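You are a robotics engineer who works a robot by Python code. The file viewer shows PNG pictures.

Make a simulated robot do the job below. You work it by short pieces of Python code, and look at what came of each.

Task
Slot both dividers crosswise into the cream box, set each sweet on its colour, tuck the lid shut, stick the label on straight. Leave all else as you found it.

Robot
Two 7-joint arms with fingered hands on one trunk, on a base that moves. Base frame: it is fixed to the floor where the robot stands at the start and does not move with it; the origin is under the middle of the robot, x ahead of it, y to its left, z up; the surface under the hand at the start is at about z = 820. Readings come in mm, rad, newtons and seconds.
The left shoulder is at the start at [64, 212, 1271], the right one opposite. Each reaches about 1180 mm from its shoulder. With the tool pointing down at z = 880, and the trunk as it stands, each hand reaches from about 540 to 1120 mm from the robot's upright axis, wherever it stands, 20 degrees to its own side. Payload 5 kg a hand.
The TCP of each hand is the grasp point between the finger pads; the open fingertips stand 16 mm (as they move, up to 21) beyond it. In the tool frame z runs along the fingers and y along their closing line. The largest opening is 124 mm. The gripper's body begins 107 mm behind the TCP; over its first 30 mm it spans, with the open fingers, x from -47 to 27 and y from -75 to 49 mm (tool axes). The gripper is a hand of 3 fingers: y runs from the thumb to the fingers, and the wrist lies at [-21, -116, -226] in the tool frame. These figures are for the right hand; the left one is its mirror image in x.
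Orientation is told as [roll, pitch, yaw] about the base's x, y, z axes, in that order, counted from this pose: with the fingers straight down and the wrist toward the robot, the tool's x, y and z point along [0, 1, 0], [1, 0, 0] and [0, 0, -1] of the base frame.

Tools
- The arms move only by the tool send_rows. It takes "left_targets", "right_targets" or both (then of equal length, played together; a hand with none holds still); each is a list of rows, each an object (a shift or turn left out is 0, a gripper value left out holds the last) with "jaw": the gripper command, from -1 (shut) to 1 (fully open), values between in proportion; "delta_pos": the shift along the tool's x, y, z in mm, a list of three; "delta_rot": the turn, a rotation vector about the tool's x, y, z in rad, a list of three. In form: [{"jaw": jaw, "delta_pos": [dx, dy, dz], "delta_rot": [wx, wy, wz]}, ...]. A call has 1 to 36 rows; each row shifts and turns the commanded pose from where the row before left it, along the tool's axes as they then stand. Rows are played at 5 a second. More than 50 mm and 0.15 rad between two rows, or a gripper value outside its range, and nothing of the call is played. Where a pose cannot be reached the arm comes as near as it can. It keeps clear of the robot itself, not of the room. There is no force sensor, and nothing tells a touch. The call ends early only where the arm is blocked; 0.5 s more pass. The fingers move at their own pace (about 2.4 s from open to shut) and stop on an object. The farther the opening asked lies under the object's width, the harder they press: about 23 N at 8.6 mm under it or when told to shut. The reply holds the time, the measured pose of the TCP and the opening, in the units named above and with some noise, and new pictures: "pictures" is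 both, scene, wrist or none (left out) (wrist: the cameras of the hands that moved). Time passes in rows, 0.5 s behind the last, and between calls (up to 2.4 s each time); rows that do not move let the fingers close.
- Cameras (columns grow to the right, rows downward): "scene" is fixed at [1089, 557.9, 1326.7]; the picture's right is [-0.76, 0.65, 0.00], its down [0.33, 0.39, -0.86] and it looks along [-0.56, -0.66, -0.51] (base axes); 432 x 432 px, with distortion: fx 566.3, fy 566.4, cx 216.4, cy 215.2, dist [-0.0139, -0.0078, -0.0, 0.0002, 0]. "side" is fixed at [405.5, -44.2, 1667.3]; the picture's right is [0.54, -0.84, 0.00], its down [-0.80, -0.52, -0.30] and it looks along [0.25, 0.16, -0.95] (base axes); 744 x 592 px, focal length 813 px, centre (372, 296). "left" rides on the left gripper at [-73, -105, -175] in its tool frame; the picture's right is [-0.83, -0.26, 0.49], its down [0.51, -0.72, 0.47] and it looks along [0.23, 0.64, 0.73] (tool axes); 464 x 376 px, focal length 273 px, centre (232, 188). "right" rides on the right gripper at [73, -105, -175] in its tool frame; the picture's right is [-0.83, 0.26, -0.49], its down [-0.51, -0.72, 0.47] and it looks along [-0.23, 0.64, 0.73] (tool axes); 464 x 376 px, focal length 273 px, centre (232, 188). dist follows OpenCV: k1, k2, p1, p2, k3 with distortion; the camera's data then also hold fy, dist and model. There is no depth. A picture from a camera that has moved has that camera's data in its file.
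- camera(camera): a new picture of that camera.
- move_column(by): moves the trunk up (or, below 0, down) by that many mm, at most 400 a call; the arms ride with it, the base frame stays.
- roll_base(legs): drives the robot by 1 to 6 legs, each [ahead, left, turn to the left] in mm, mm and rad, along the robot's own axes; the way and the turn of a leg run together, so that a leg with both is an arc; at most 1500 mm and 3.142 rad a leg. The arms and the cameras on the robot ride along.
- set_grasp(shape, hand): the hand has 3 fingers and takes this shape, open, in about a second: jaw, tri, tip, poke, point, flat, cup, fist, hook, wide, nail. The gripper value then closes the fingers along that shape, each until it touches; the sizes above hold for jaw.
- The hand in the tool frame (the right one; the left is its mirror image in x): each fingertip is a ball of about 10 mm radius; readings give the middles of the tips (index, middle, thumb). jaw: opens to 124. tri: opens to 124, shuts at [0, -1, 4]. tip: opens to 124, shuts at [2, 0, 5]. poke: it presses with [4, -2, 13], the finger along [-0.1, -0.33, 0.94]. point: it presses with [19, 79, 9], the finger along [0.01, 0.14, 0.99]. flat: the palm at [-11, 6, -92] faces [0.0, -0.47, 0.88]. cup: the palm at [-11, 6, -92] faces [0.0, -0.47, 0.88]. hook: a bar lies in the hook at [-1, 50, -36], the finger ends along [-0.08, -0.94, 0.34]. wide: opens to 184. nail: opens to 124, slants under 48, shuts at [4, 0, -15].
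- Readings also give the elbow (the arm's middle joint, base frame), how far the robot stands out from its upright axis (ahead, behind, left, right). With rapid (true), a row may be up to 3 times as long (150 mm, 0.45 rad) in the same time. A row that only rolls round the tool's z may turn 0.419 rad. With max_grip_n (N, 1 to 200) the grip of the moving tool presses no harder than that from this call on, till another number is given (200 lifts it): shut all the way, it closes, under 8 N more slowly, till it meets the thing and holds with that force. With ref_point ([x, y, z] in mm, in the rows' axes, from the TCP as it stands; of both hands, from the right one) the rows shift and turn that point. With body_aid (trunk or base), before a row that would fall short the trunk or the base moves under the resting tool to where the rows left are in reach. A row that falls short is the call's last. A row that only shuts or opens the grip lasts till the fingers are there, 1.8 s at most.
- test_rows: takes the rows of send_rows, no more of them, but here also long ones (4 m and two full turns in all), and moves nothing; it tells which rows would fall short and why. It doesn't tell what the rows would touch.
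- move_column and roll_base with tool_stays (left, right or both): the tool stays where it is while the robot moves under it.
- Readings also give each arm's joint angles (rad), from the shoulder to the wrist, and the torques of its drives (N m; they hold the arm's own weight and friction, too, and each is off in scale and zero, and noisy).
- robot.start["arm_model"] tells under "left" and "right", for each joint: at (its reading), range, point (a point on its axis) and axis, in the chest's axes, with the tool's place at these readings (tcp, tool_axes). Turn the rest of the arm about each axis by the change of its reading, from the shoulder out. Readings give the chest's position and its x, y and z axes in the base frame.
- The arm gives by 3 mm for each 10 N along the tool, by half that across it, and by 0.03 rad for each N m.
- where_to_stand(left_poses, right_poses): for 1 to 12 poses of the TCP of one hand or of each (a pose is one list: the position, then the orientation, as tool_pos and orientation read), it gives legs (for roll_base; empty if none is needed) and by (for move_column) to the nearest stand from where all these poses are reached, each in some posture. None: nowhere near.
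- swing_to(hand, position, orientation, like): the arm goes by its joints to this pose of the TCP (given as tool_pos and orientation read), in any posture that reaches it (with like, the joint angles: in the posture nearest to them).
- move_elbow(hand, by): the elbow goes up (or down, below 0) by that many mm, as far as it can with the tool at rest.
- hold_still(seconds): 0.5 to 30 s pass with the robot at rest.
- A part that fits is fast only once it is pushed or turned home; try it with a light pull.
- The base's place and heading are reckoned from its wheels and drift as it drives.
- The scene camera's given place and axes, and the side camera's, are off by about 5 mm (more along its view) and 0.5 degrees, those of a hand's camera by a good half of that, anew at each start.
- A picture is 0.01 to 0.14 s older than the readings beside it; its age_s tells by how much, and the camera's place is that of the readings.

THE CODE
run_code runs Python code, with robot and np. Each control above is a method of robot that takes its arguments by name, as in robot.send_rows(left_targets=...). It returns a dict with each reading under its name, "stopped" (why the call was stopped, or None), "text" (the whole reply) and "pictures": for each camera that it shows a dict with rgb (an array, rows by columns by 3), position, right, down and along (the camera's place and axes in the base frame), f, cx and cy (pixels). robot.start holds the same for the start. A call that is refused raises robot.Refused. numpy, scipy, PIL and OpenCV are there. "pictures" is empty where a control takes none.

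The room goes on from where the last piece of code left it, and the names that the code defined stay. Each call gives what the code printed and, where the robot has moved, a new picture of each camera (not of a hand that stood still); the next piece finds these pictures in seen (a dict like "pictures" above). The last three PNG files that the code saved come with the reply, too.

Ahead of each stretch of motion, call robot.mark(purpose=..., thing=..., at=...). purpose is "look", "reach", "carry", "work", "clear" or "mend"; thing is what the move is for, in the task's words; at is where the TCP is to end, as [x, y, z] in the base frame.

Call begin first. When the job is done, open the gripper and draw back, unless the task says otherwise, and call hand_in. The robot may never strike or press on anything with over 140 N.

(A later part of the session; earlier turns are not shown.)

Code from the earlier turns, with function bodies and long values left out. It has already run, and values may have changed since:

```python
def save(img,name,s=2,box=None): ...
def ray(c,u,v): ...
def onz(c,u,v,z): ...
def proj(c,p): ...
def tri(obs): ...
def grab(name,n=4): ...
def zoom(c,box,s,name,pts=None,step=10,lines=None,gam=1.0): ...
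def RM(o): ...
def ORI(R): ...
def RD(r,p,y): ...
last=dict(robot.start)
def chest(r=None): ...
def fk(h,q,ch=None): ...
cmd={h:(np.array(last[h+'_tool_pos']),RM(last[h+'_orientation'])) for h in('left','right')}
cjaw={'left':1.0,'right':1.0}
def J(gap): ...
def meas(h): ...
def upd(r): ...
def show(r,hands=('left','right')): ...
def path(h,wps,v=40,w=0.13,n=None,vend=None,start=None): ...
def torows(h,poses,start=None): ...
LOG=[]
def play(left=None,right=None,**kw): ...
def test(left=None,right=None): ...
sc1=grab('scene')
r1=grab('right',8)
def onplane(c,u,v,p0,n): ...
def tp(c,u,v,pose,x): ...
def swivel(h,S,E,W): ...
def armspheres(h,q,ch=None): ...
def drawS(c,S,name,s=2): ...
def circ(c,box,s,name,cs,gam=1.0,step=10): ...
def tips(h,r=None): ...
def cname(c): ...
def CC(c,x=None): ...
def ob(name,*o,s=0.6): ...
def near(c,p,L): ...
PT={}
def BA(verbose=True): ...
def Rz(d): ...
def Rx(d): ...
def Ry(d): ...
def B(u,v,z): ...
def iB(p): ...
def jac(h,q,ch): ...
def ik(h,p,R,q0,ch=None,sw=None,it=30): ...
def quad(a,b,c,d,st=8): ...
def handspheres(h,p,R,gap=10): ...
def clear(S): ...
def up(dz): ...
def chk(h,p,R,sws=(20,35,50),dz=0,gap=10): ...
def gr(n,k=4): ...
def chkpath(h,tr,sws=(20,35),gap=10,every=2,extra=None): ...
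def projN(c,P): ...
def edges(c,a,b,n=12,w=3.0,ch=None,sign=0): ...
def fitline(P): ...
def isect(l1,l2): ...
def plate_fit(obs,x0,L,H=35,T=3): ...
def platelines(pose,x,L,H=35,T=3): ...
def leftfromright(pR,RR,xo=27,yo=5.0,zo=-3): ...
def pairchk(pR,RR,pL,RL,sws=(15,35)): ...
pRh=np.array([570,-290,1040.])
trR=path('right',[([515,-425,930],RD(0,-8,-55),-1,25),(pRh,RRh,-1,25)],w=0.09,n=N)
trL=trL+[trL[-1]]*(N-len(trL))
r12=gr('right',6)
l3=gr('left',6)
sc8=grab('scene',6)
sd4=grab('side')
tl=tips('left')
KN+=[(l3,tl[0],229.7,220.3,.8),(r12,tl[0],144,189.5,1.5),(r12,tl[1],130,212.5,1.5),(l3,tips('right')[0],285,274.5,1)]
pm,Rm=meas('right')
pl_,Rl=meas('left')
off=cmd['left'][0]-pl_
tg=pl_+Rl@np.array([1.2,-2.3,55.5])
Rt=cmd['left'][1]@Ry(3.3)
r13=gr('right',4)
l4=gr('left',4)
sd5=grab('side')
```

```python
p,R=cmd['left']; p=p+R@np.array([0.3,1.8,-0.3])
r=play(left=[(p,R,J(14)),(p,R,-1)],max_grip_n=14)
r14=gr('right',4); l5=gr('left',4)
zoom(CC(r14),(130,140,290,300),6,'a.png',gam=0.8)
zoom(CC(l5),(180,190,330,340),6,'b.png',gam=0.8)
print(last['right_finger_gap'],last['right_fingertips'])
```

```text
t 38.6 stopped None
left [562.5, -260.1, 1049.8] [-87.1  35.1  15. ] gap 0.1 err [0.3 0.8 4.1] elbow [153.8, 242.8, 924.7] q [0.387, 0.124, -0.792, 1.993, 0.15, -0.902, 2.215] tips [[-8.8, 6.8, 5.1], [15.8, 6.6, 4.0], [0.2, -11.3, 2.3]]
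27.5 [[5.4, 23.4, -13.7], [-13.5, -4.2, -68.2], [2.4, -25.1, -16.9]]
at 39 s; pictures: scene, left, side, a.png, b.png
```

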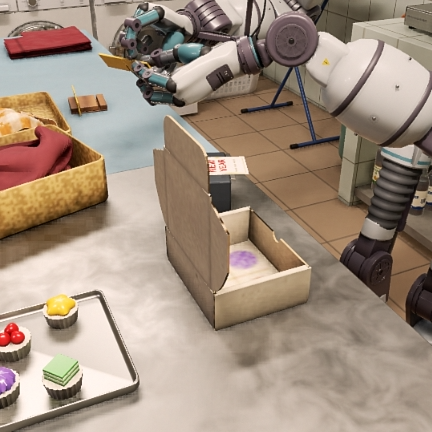

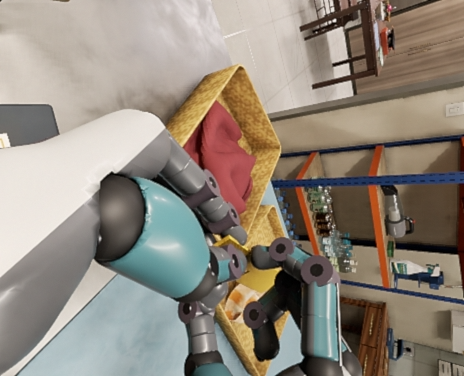

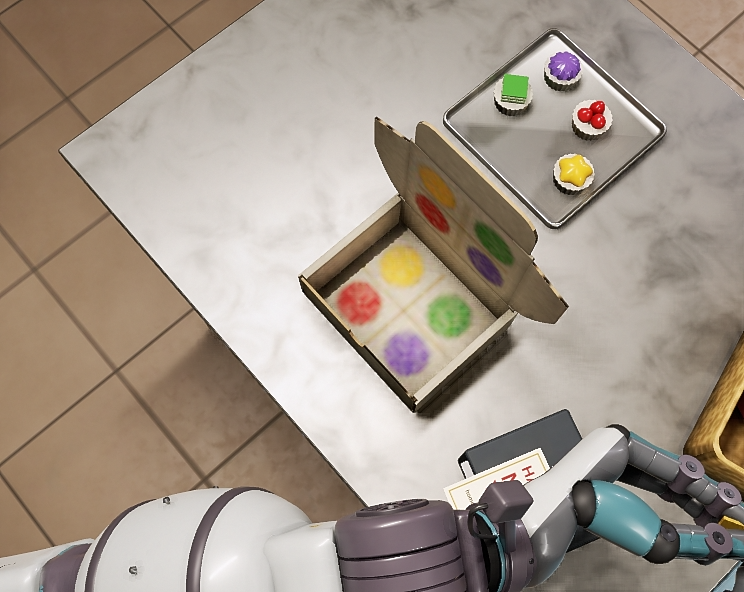

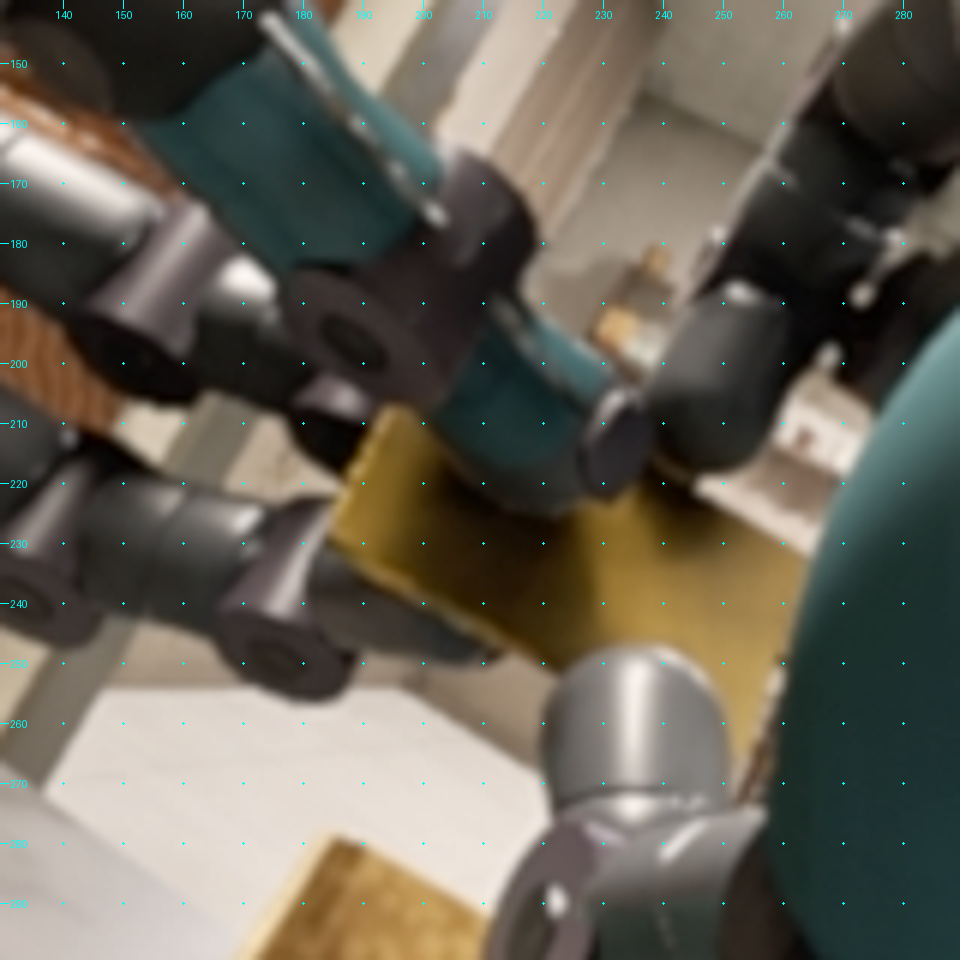

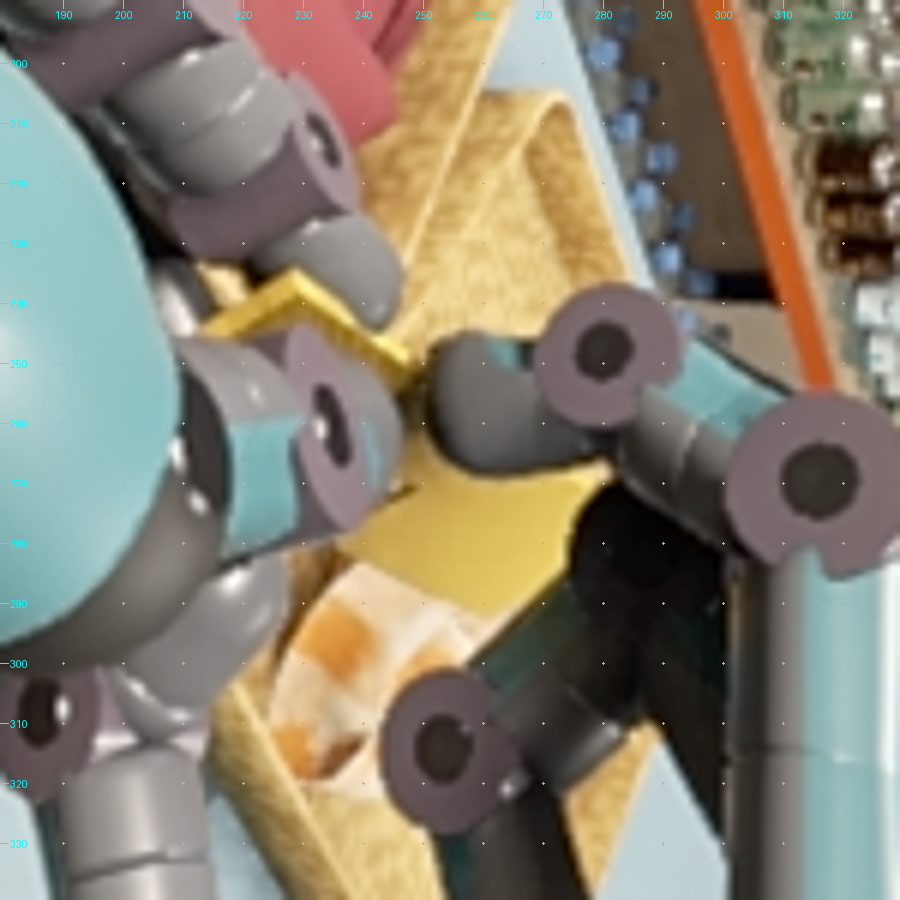

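```python
C1=CC(r1)
pb,e=tri([(C1,6,123),(CC(sc1),69.5,129.5)]); print('basket rim corner',pb,e)
sl=(onz(C1,180.3,247.7,PT['far top L'][2])+onz(C1,184.7,250,PT['far top L'][2]))/2; print('slot',sl,PT['far top L'],PT['far top R'])
RA=RD(0,0,-22.1); gA=sl+RA@np.array([-46,0,0]); gA[2]=852.5
for uv in[(100,171),(205,215),(222,215),(226,208)]: print(RA.T@(onz(C1,*uv,pb[2])-gA))
p,R=cmd['right']
robot.mark(purpose='clear',thing='short divider',at=(p+R@np.array([-15,0,-45])).tolist())
r=play(right=[(p,R,J(46))])
l6=gr('left'); zoom(CC(l6),(180,190,330,340),6,'a.png',gam=0.8)
```

```text
basket rim corner [ 598.  -522.   860.3] [0.8, 0.8]
slot [ 468.8 -737.8  858.8] [ 496.2 -672.8  858.8] [ 442.9 -804.6  856.2]
[182.5  42.4  -7.8]
[35.1 60.5 -7.8]
[10.9 74.9 -7.8]
[ 8.5 89.7 -7.8]
t 40.2 stopped None
right [570.0, -288.4, 1039.4] [  0.3 -55.2  14.8] gap 45.5 err [ 0.   1.6 -0.6] elbow [-80.7, -522.1, 1024.0] q [-0.213, 0.707, 0.019, 2.213, -0.056, -0.188, 0.728] tips [[3.8, 32.8, -14.4], [-13.1, -3.8, -56.8], [3.0, -34.1, -16.6]]
at 40 s; pictures: scene, right, side, a.png
```

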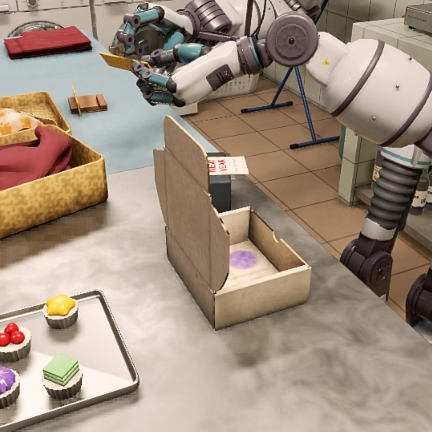

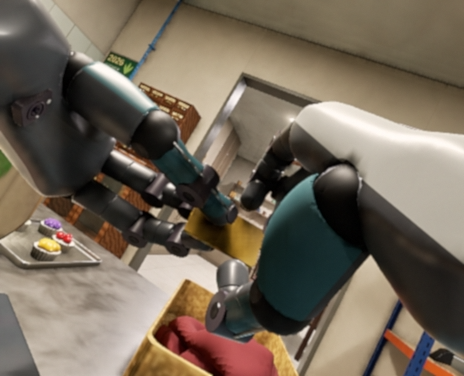

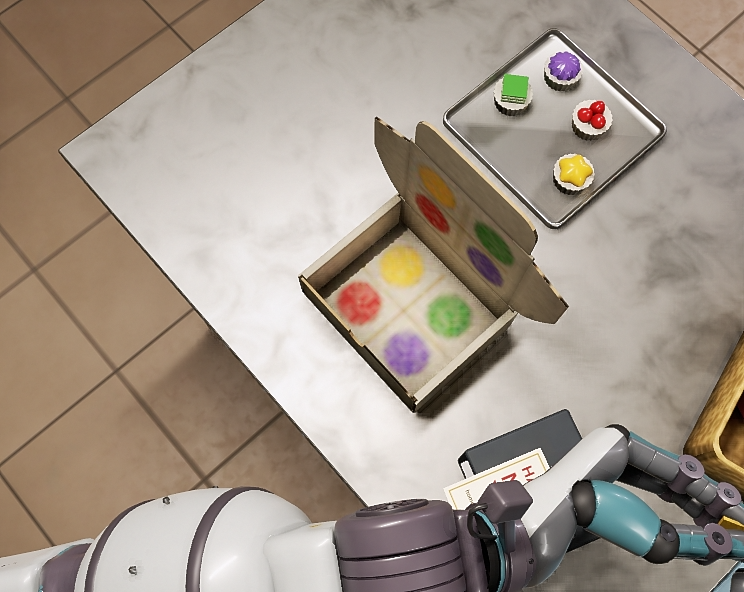

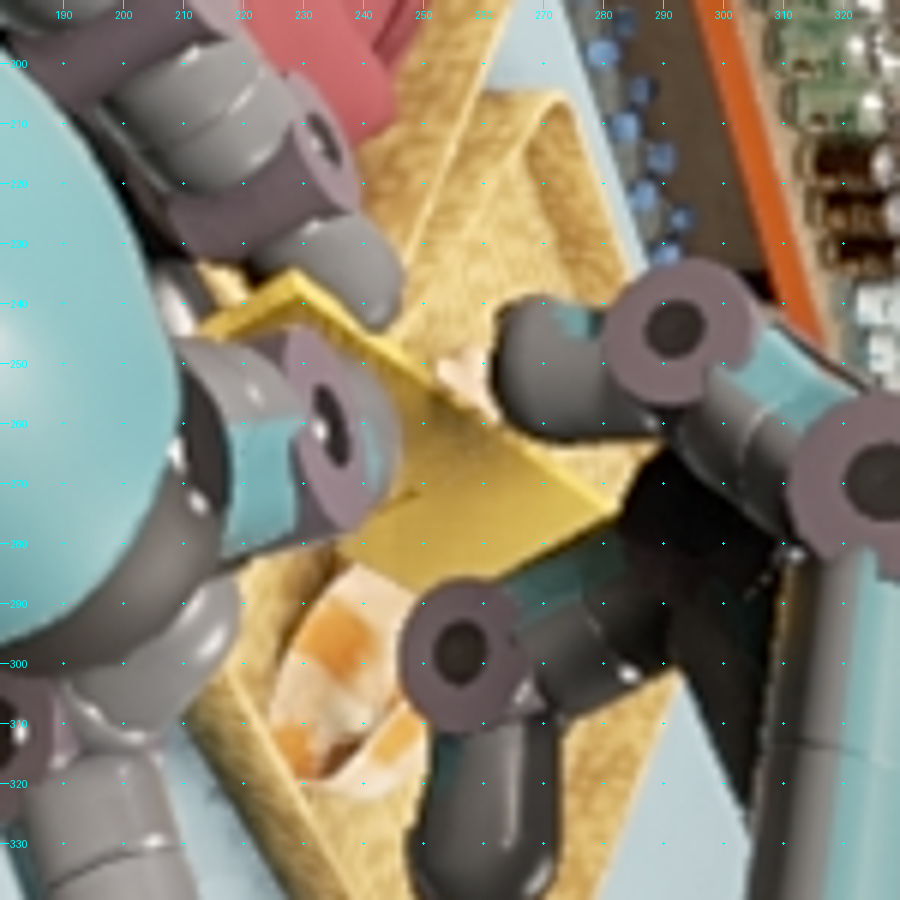

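```python
p,R=cmd['right']
w1=p+R@np.array([-14,0,-45])
tr=path('right',[(w1,R,None,22),([505,-500,1030],RD(0,-30,0)),(gA+[-10,0,110],RA)])
test(right=tr);chkpath('right',tr,gap=46)
robot.mark(purpose='reach',thing='long divider',at=(gA+[-10,0,110]).tolist())
r=play(right=tr)
r=upd(robot.set_grasp(shape='jaw',hand='right')); cjaw['right']=1
r15=gr('right',6); sc9=grab('scene',6); l7=gr('left',6); st5=dict(last)
zoom(CC(r15),(90,170,280,340),6,'a.png',pts=[PT[k] for k in('far top L','far top R','far bot L','blk near L','blk near R','blk far L','blk far R')])
zoom(CC(sc9),(55,40,190,130),9,'b.png',pts=[PT[k] for k in('far top L','far top R','far bot L','blk near L','blk near R','blk far L','blk far R')])
zoom(CC(l7),(190,210,310,320),9,'c.png')
```

```text
every row is in reach
right fingertips at the last pose, as now bent (base frame): [[475.0, -788.0, 975.0], [434.0, -790.0, 1018.0], [412.0, -763.0, 977.0]]
right sw 20 arm {} e 0.0
right sw 35 arm {} e 0.0
right hand {}
t 44.0 stopped None
right [442.0, -779.3, 961.1] [  0.6   0.2 -21.9] gap 45.5 err [ 0.5  1.1 -1.4] elbow [-100.6, -664.7, 1262.0] q [-0.771, 1.19, 0.749, 1.698, 1.117, -0.803, 0.34] tips [[3.8, 32.8, -14.4], [-13.2, -5.9, -57.2], [3.0, -34.1, -16.6]]
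at 45 s; pictures: scene, right, side, a.png, b.png, c.png
```

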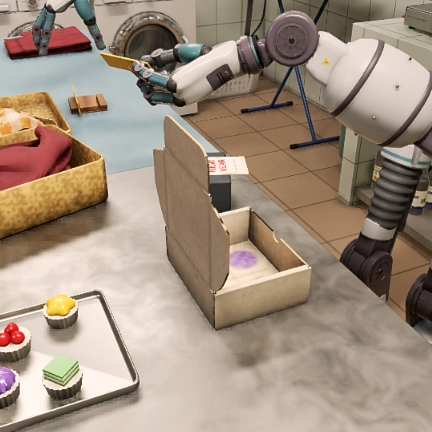

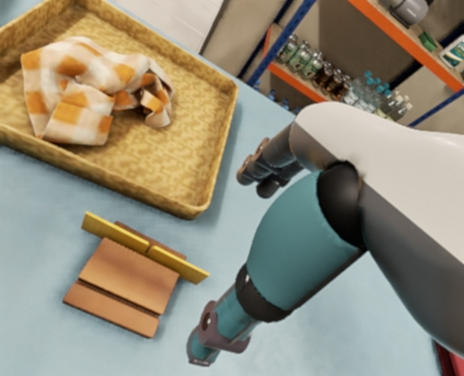

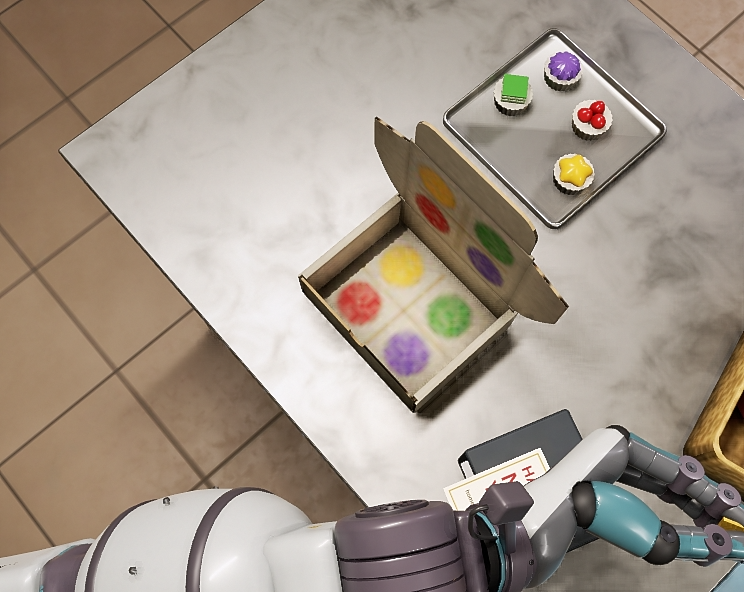

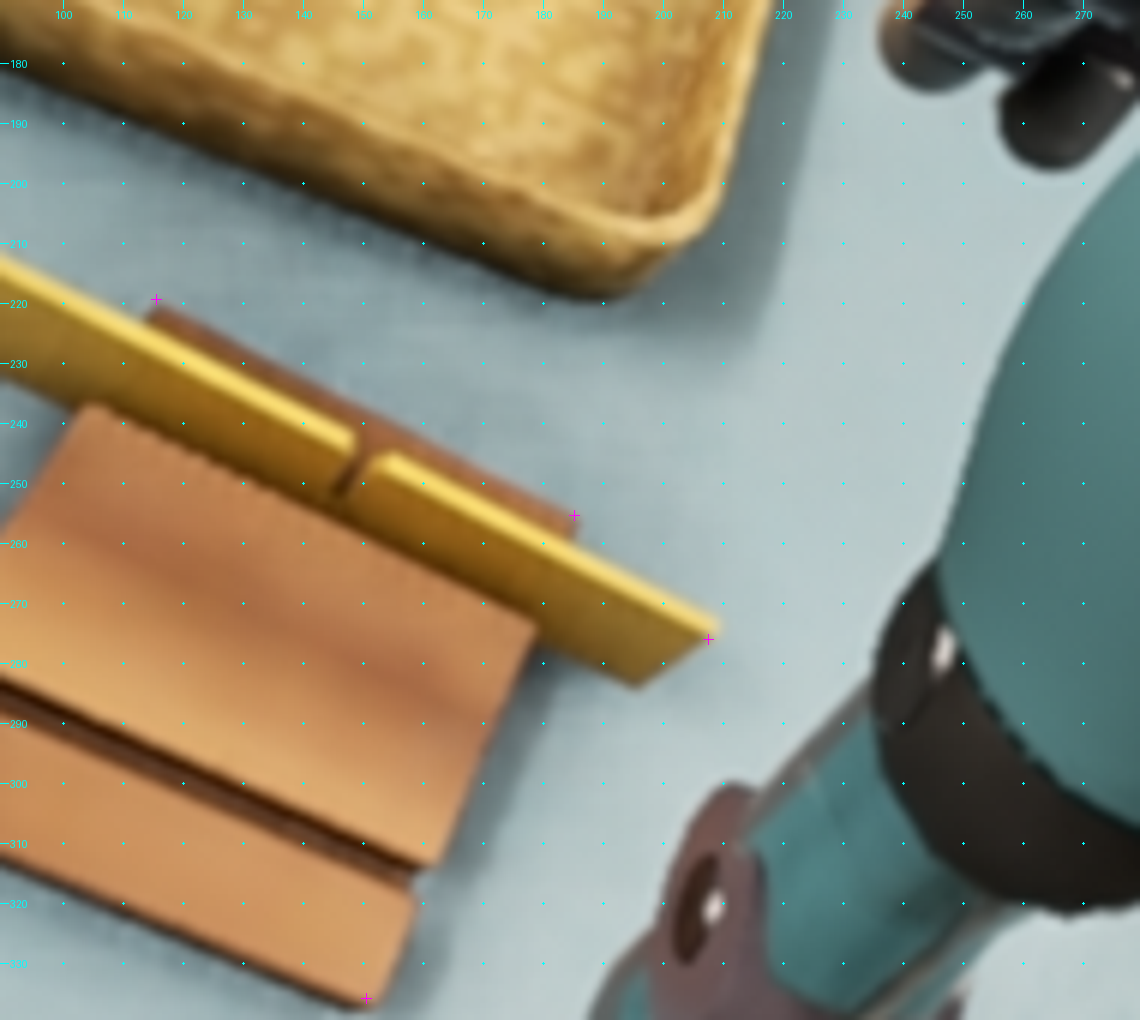

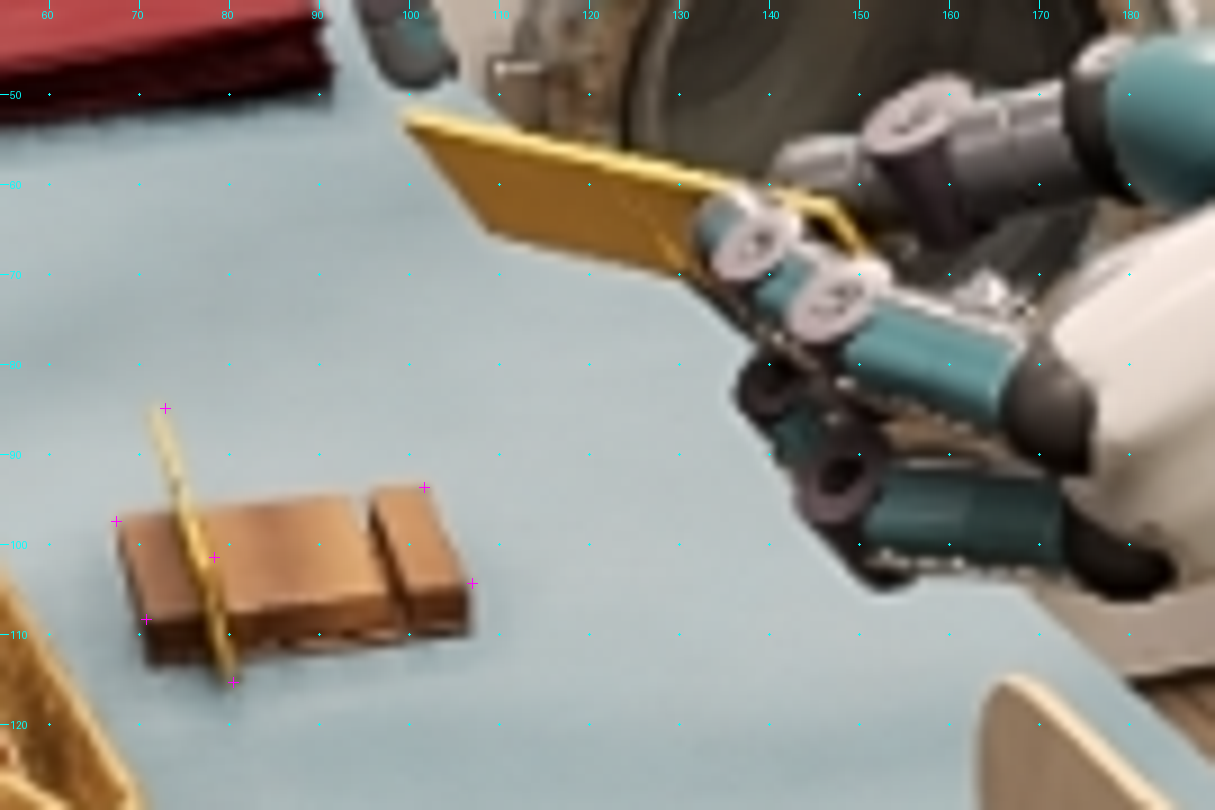

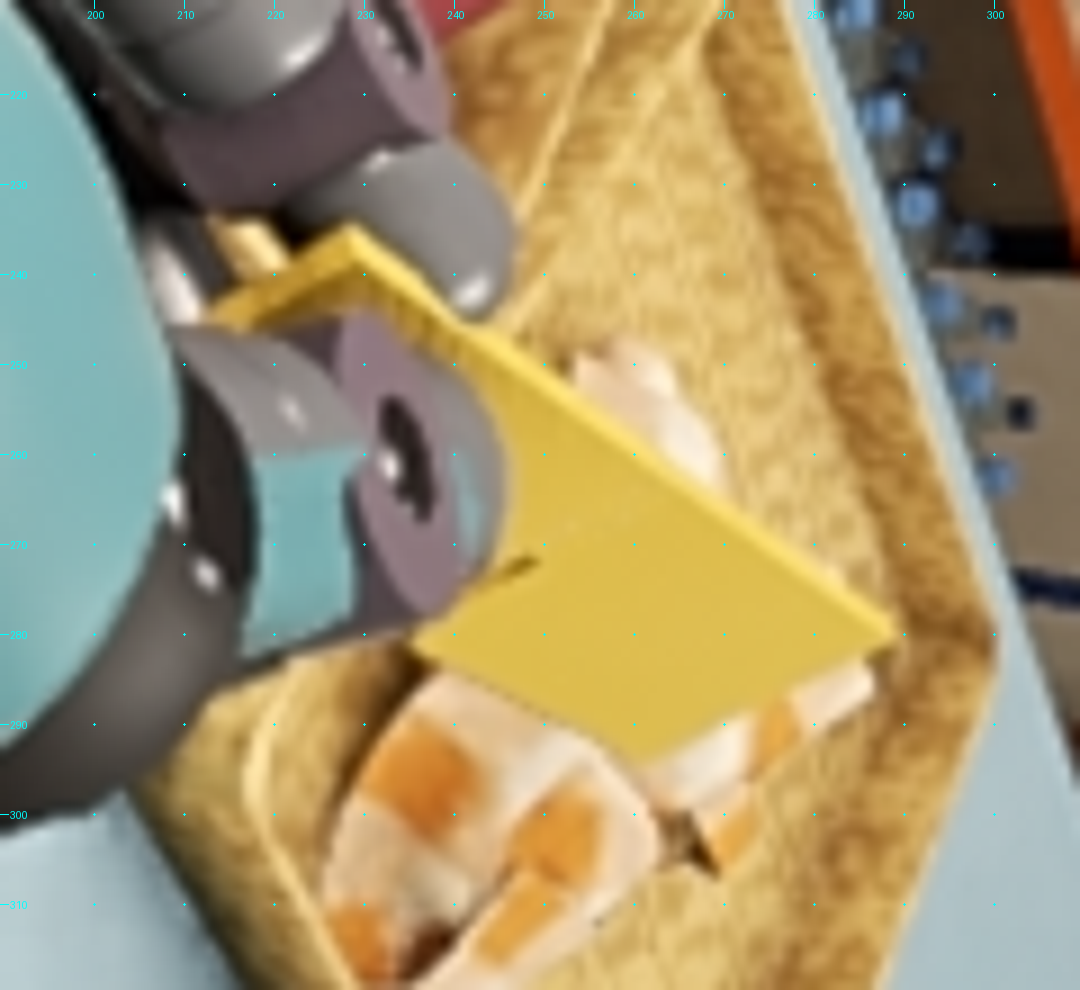

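```python
C15=CC(r15);S9=CC(sc9)
print(tri([(C15,209.5,274),(S9,71.7,84)]),tri([(C15,84.7,211.7),(S9,77.3,102.3)]))
for k,uv in[('blk far R',(186.3,256.3)),('blk near R',(151.5,336.7)),('blk far L',(116.3,220))]: ob(k,(r15,*uv))
BA(False); C15=CC(r15)
zt=858.5
P=np.array([onz(C15,*uv,zt) for uv in[(86,211.8),(120,228.3),(148.7,243.3),(154,246.2),(180,259.3),(209.5,274)]]); print(P)
sl=(P[2]+P[3])/2; d=P[0]-P[-1]; yawA=-np.rad2deg(np.arctan2(d[0],d[1])); print(yawA,np.linalg.norm(P[-1]-sl),PT['blk far R'],PT['blk near R'],PT['blk far L'])
RA=RD(0,0,yawA); gA=sl+RA@np.array([-45.5,-0.3,0]); gA[2]=851.5; print(gA)
off=cmd['right'][0]-meas('right')[0]; off[2]=0
robot.mark(purpose='reach',thing='long divider',at=gA.tolist())
r=play(right=path('right',[(gA+off+[0,0,45],RA,J(22)),(gA+off,None,None,15)]))
r16=gr('right',4); zoom(CC(r16),(130,170,330,330),6,'a.png',lines=[[P[0],P[-1]]])
print(meas('right')[1].T@(sl-meas('right')[0]))
```

```text
(array([ 444.8, -805.9,  858.8]), [0.3, 0.3]) (array([ 498.1, -673.8,  856.5]), [0.7, 0.7])
scene [ 4.6 -2.   4.9] [-0.13, -0.54, -0.03]
side [-0.3 -4.3 -5.5] [-0.11, 0.21, 0.25]
left [ 3.4 -3.2  0.8] [-0.32, 0.11, 0.41]
right [-2.8 -0.7  1.7] [-0.12, 0.11, -0.12]
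rms 0.49078981731898264
  big ('h1', 'left', array([1.6, 0.3]), 0.6)
  big ('known', 'right', array([-0.3, -1.5]), 0.6)
[[ 496.6 -674.6  858.5]
 [ 484.1 -707.6  858.5]
 [ 471.8 -737.3  858.5]
 [ 469.3 -743.   858.5]
 [ 457.9 -771.6  858.5]
 [ 444.5 -805.8  858.5]]
-21.65833978308219 70.59592302716455 [ 470.7 -788.4  831.9] [ 388.2 -753.9  832.8] [ 503.6 -705.5  833.2]
[ 453.5 -782.3  851.5]
t 48.4 stopped None
right [454.2, -780.6, 851.8] [  0.3   0.2 -21.4] gap 22.6 err [1.3 3.  0.3] elbow [-49.4, -677.6, 1273.3] q [-0.635, 1.304, 0.339, 1.546, 1.077, -0.524, 0.461] tips [[8.0, 19.9, 5.2], [-15.9, 20.5, 5.1], [0.2, -20.6, 2.8]]
[43.6  0.4 -6.5]
at 48 s; pictures: scene, right, side, a.png
```

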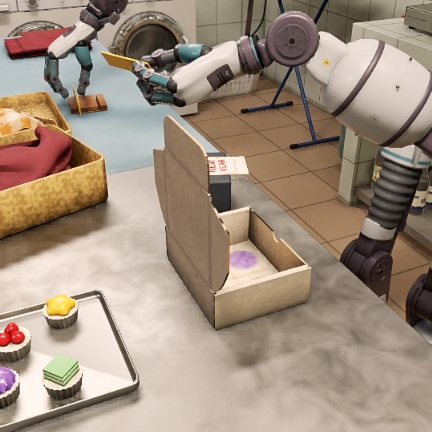

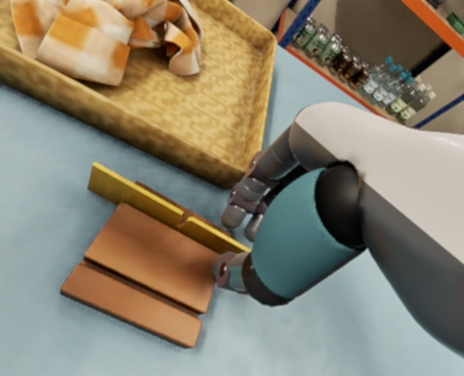

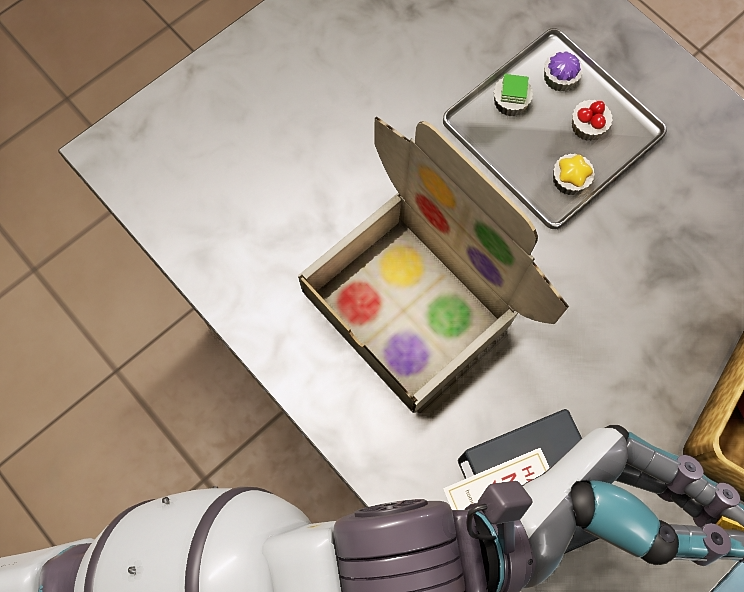

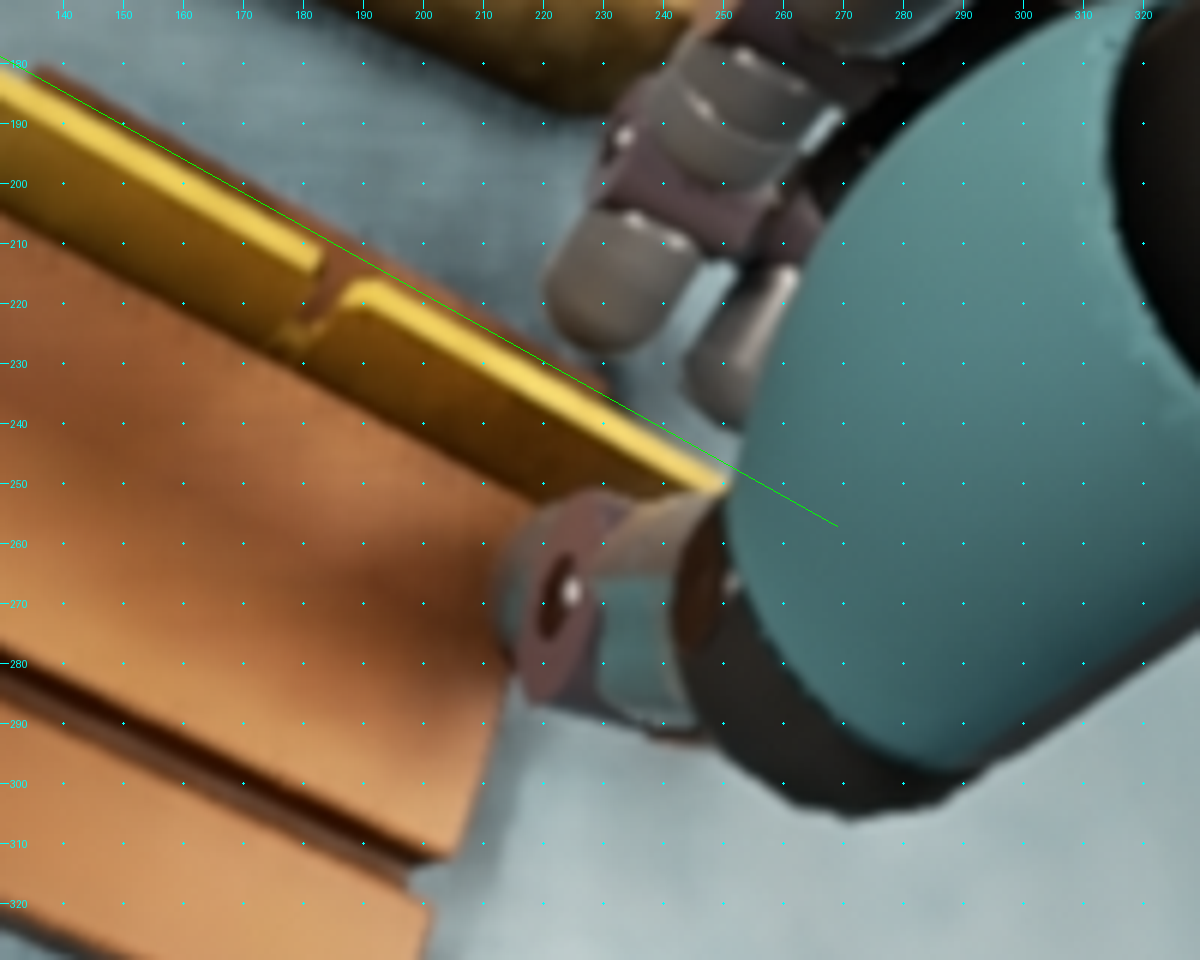

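```python
zoom(CC(r16),(50,150,220,360),6,'a.png')
zoom(CC(r15),(55,200,225,345),7,'b.png')
```

```text
at 48 s; pictures: a.png, b.png
```

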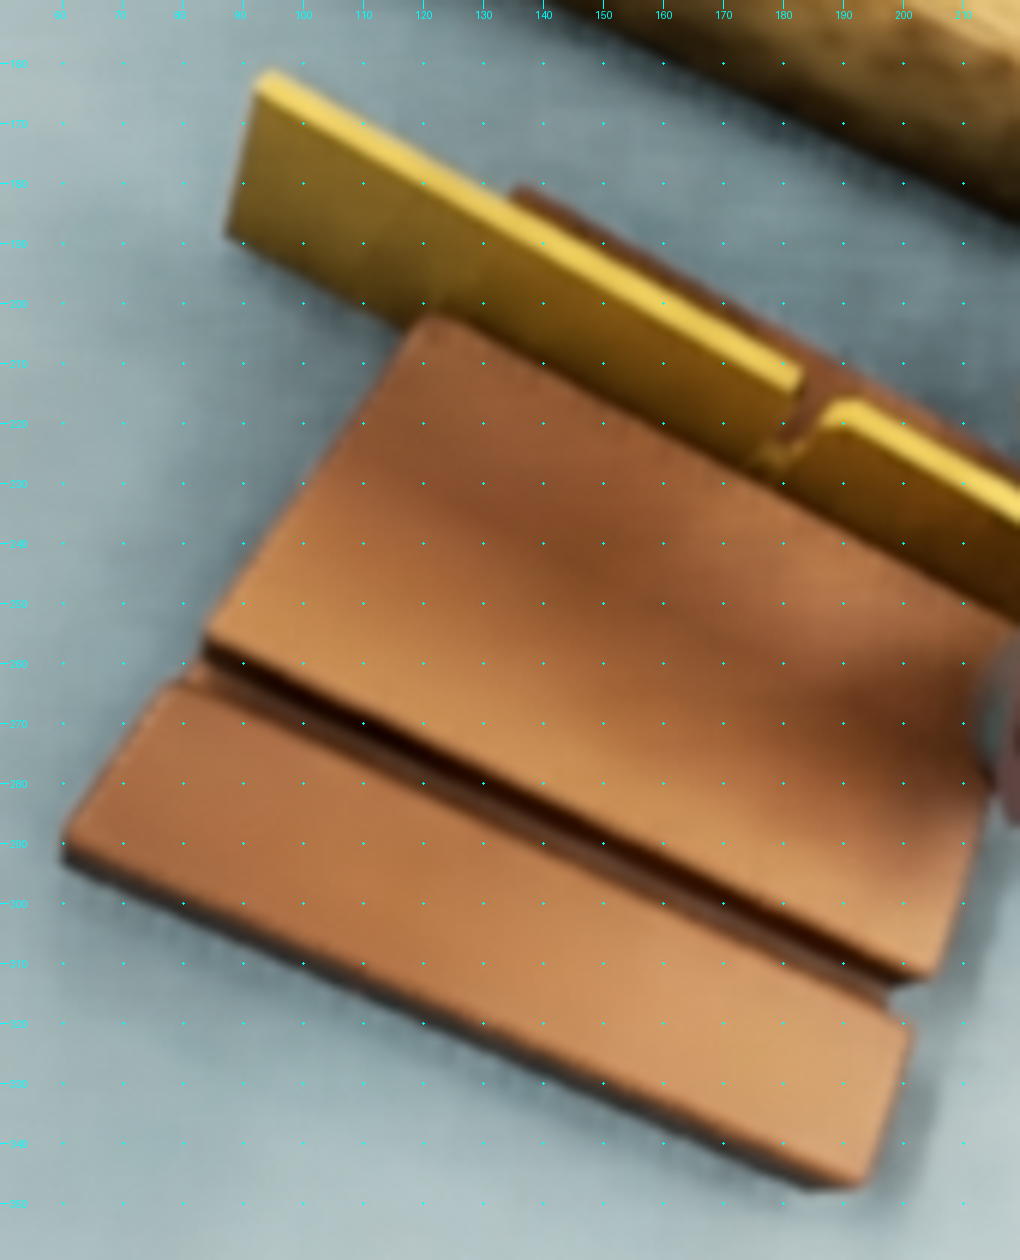

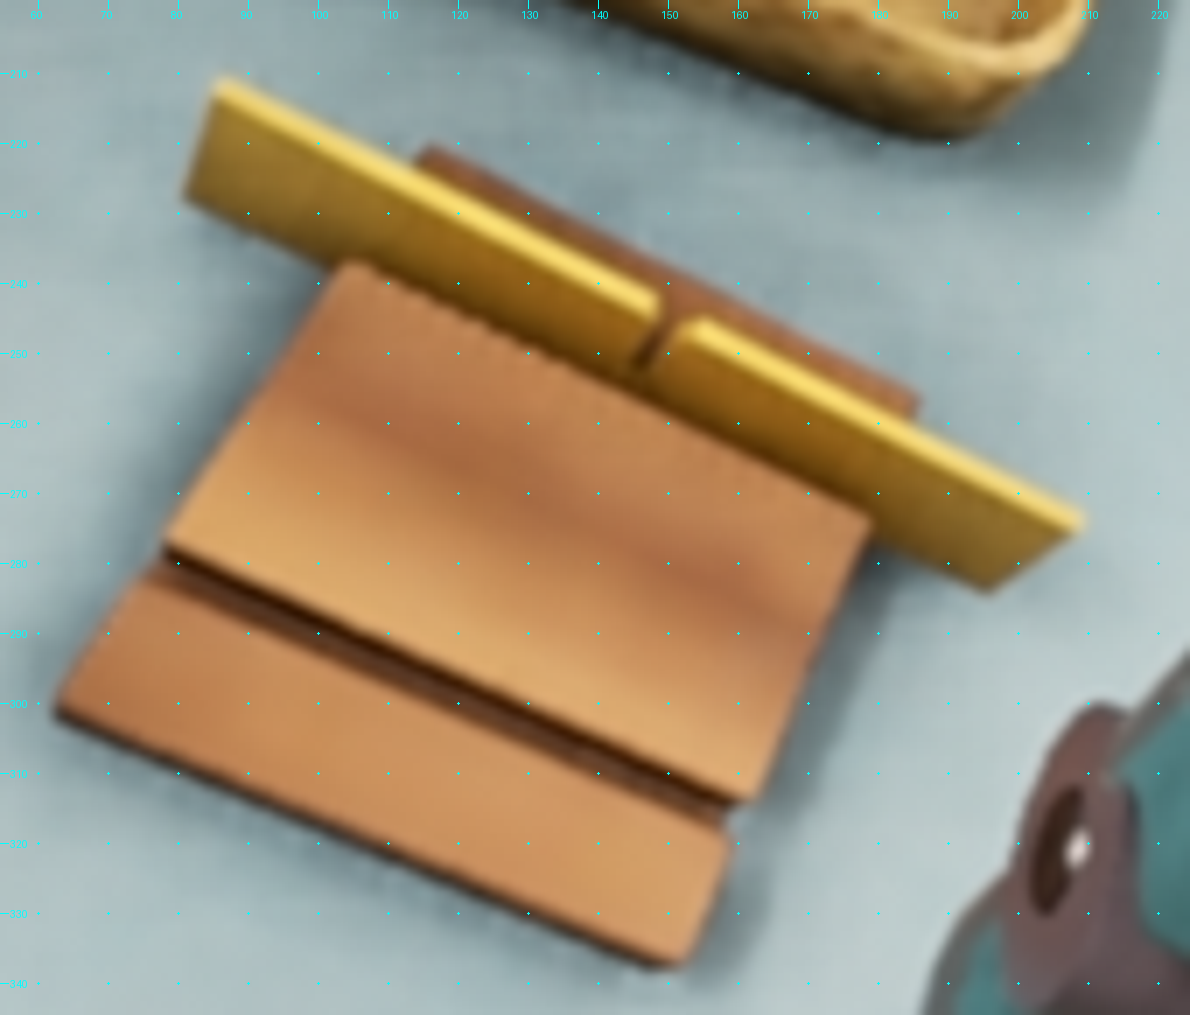

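```python
for i in range(4):
    c=robot.camera(camera='right')['pictures']['right']; print(c['position'],np.round(c['along'],4).tolist())
ob('A L',(r15,85.7,211.5),(r16,93.5,162.3),(sc9,77.3,102.3),s=.5)
ob('A Lb',(r15,80.5,227.7),(r16,86.8,188.8),(sc9,80,114.7),s=.6)
ob('A R',(r15,209.5,274),(sc9,71.7,84),s=.6)
ob('A s1',(r15,148.5,243.5),(r16,182.5,212.7),s=.5)
ob('A s2',(r15,153.8,246),(r16,189.5,217.5),s=.5)
ob('blk near R',(r16,193.7,347.3));ob('blk near L',(r15,62.5,299.7),(r16,60,288.7));ob('blk far L',(r16,136.8,179.7))
ob('blk m1',(r15,162.3,313.7),(r16,205.3,312.5));ob('blk m2',(r15,77.7,276.7),(r16,83.3,254.7));ob('blk m3',(r15,104.7,236.3),(r16,121.3,201))
BA(False); pm,Rm=meas('right')
for k in['A L','A Lb','A R','A s1','A s2','blk near R','blk near L','blk far L','blk far R','blk m1','blk m2','blk m3']: print(k,PT[k],Rm.T@(PT[k]-pm))
```

```text
[ 383.6 -676.3 1027.3] [0.5101, -0.4464, -0.7352]
[ 383.6 -676.3 1027.3] [0.5101, -0.4464, -0.7352]
[ 383.6 -676.3 1027.3] [0.5101, -0.4464, -0.7352]
[ 383.6 -676.3 1027.3] [0.5101, -0.4464, -0.7352]
scene [ 4.2 -2.   5. ] [-0.12, -0.51, -0.05]
side [-0.  -3.9 -5.4] [-0.07, 0.19, 0.24]
left [ 3.5 -3.2  0.8] [-0.32, 0.09, 0.4]
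right [-2.  -0.7  2.2] [-0.15, -0.05, -0.04]
rms 0.4848622919436653
  big ('blk near L', 'right', array([1.3, 0.1]), 0.6)
  big ('h1', 'right', array([-1.3,  0.6]), 0.6)
  big ('h1', 'left', array([1.6, 0.4]), 0.6)
  big ('A L', 'right', array([-1.1,  0.7]), 0.5)
  big ('known', 'right', array([-0.3, -1.6]), 0.6)
A L [ 497.7 -673.4  855. ] [115.7   1.5  -2.6]
A Lb [ 493.8 -672.6  823.3] [114.9  -2.4  29.1]
A R [ 444.6 -805.7  858.3] [-26.8   0.2  -6.6]
A s1 [ 477.5 -740.3  842.9] [46.   7.   9.1]
A s2 [ 476.4 -747.5  839.1] [38.9  8.7 12.9]
blk near R [ 387.9 -753.9  833.4] [  0.6 -71.3  18.7]
blk near L [ 421.  -671.3  833. ] [ 89.6 -70.7  19.6]
blk far L [ 503.6 -705.   833.8] [88.3 18.6 18.3]
blk far R [ 470.6 -788.   832. ] [-0.9 18.1 19.8]
blk m1 [ 408.7 -763.7  831.5] [ -1.  -48.5  20.5]
blk m2 [ 438.9 -679.3  843.4] [ 88.7 -51.2   9.1]
blk m3 [ 483.7 -696.5  832.9] [88.9 -3.1 19.3]
at 48 s; pictures: none, as the robot has not moved
```

```python
C16=CC(r16)
for uv in[(93.5,162.3),(182.5,212.7),(189.5,217.5),(248,249.7)]: print(Rm.T@(onz(C16,*uv,856.5)-pm))
p,R=cmd['right']; p=p+R@np.array([-1,-0.3,3.5])
robot.mark(purpose='reach',thing='long divider',at=p.tolist())
r=play(right=[(p,R,J(16)),(p,R,-1)],max_grip_n=14)
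r17=gr('right',4); zoom(CC(r17),(70,140,290,300),6,'a.png'); print(last['right_joint torques'],LOG[-2]['right_joint torques'])
```

```text
[115.5  -0.1  -4.1]
[48.2 -1.1 -4.5]
[42.2 -1.8 -4.5]
[-8.9 -1.8 -4.7]
t 49.8 stopped None
right [455.1, -781.5, 850.8] [  0.4  -0.1 -21.5] gap 12.4 err [2.9 2.9 2.8] elbow [-49.2, -676.4, 1269.9] q [-0.63, 1.304, 0.328, 1.541, 1.079, -0.517, 0.461] tips [[9.0, 10.9, 3.3], [-16.0, 12.6, 2.6], [1.7, -9.2, 1.1]]
[8.73, 25.94, 11.84, -0.6, 0.44, 1.13, 0.29] [9.56, 27.15, 12.98, -0.47, 0.69, 1.2, 0.27]
at 50 s; pictures: scene, right, side, a.png
```

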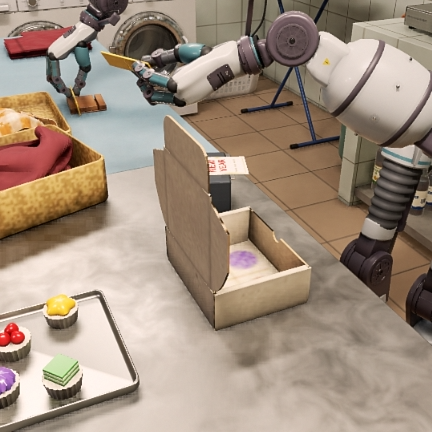

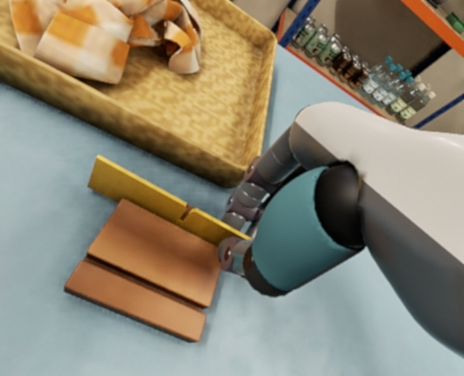

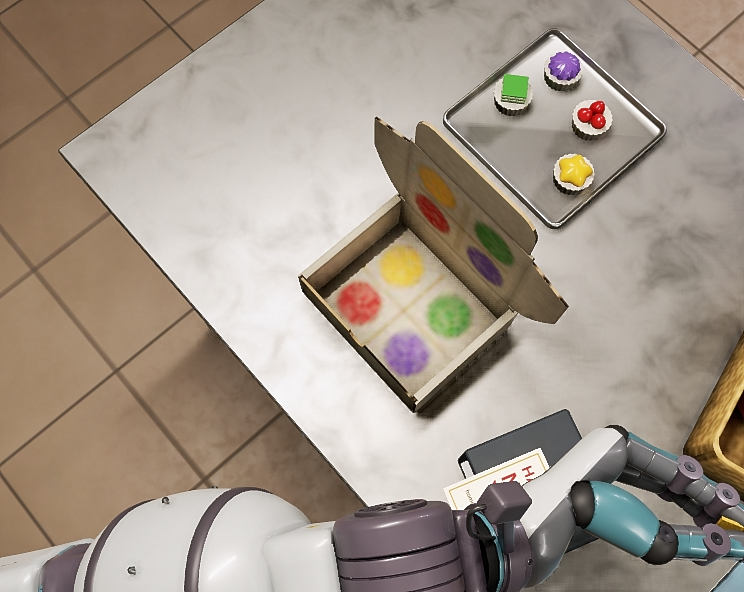

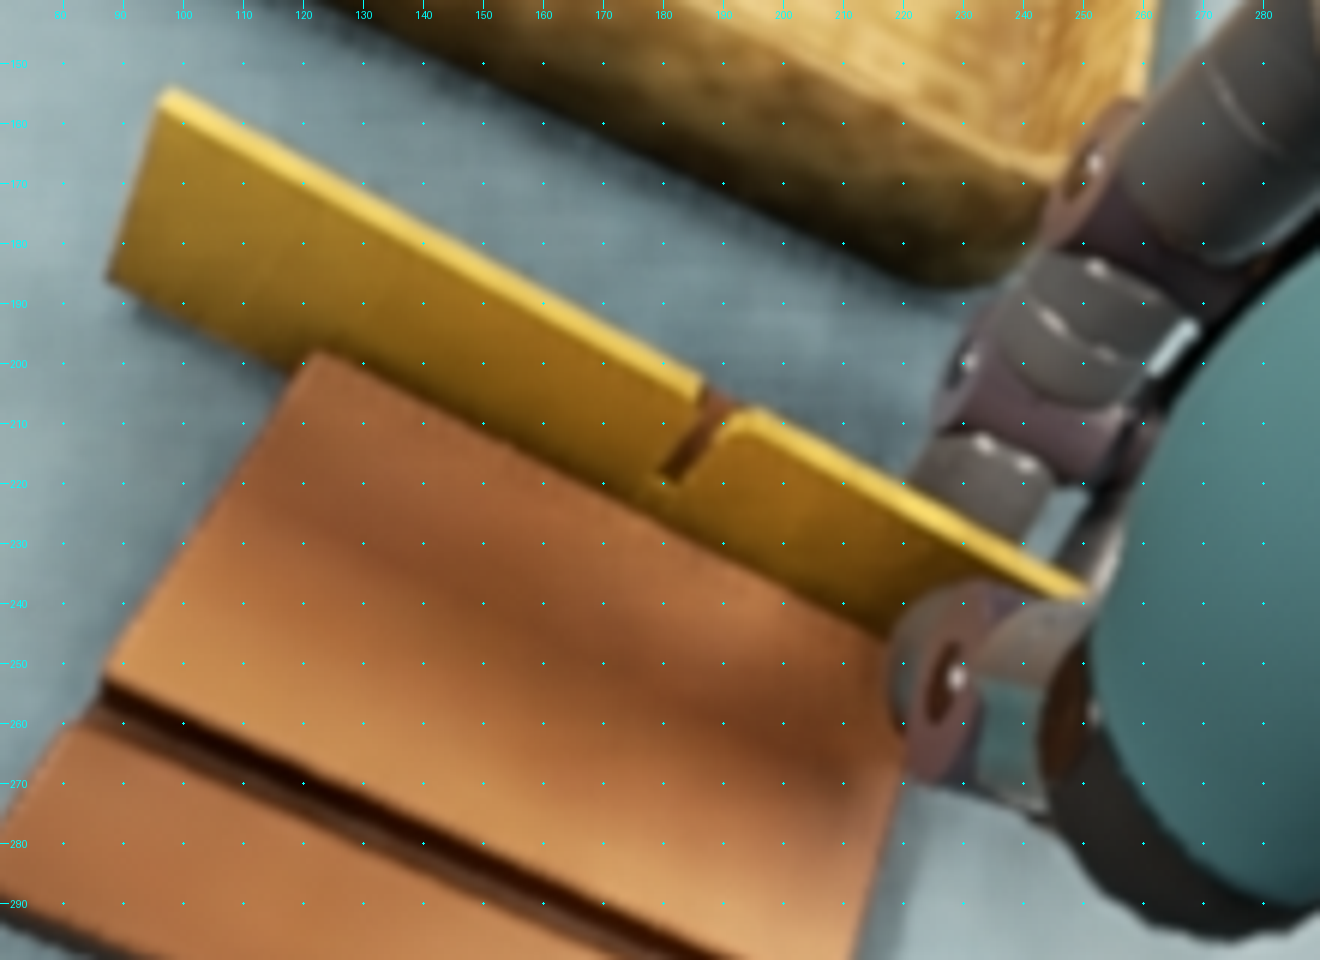

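```python
p,R=cmd['right']
robot.mark(purpose='carry',thing='long divider',at=(p+[0,0,5]).tolist())
r=play(right=[(p+[0,0,2.5],R,-1),(p+[0,0,5],R,-1),(p+[0,0,5],R,-1)])
r18=gr('right',4); zoom(CC(r18),(70,140,290,300),6,'a.png'); print(last['right_joint torques'])
sc10=grab('scene',6); zoom(CC(sc10),(35,45,115,125),12,'b.png')
```

```text
t 50.5 stopped None
right [455.1, -782.4, 852.1] [  0.4   0.1 -21.5] gap 11.2 err [ 2.9  2.  -0.9] elbow [-52.7, -677.2, 1269.0] q [-0.637, 1.3, 0.342, 1.545, 1.079, -0.524, 0.457] tips [[9.0, 10.9, 3.3], [-16.0, 12.6, 2.6], [1.1, -7.6, 1.2]]
[11.14, 28.31, 14.32, -0.26, 0.62, 1.37, 0.31]
at 51 s; pictures: scene, side, a.png, b.png
```

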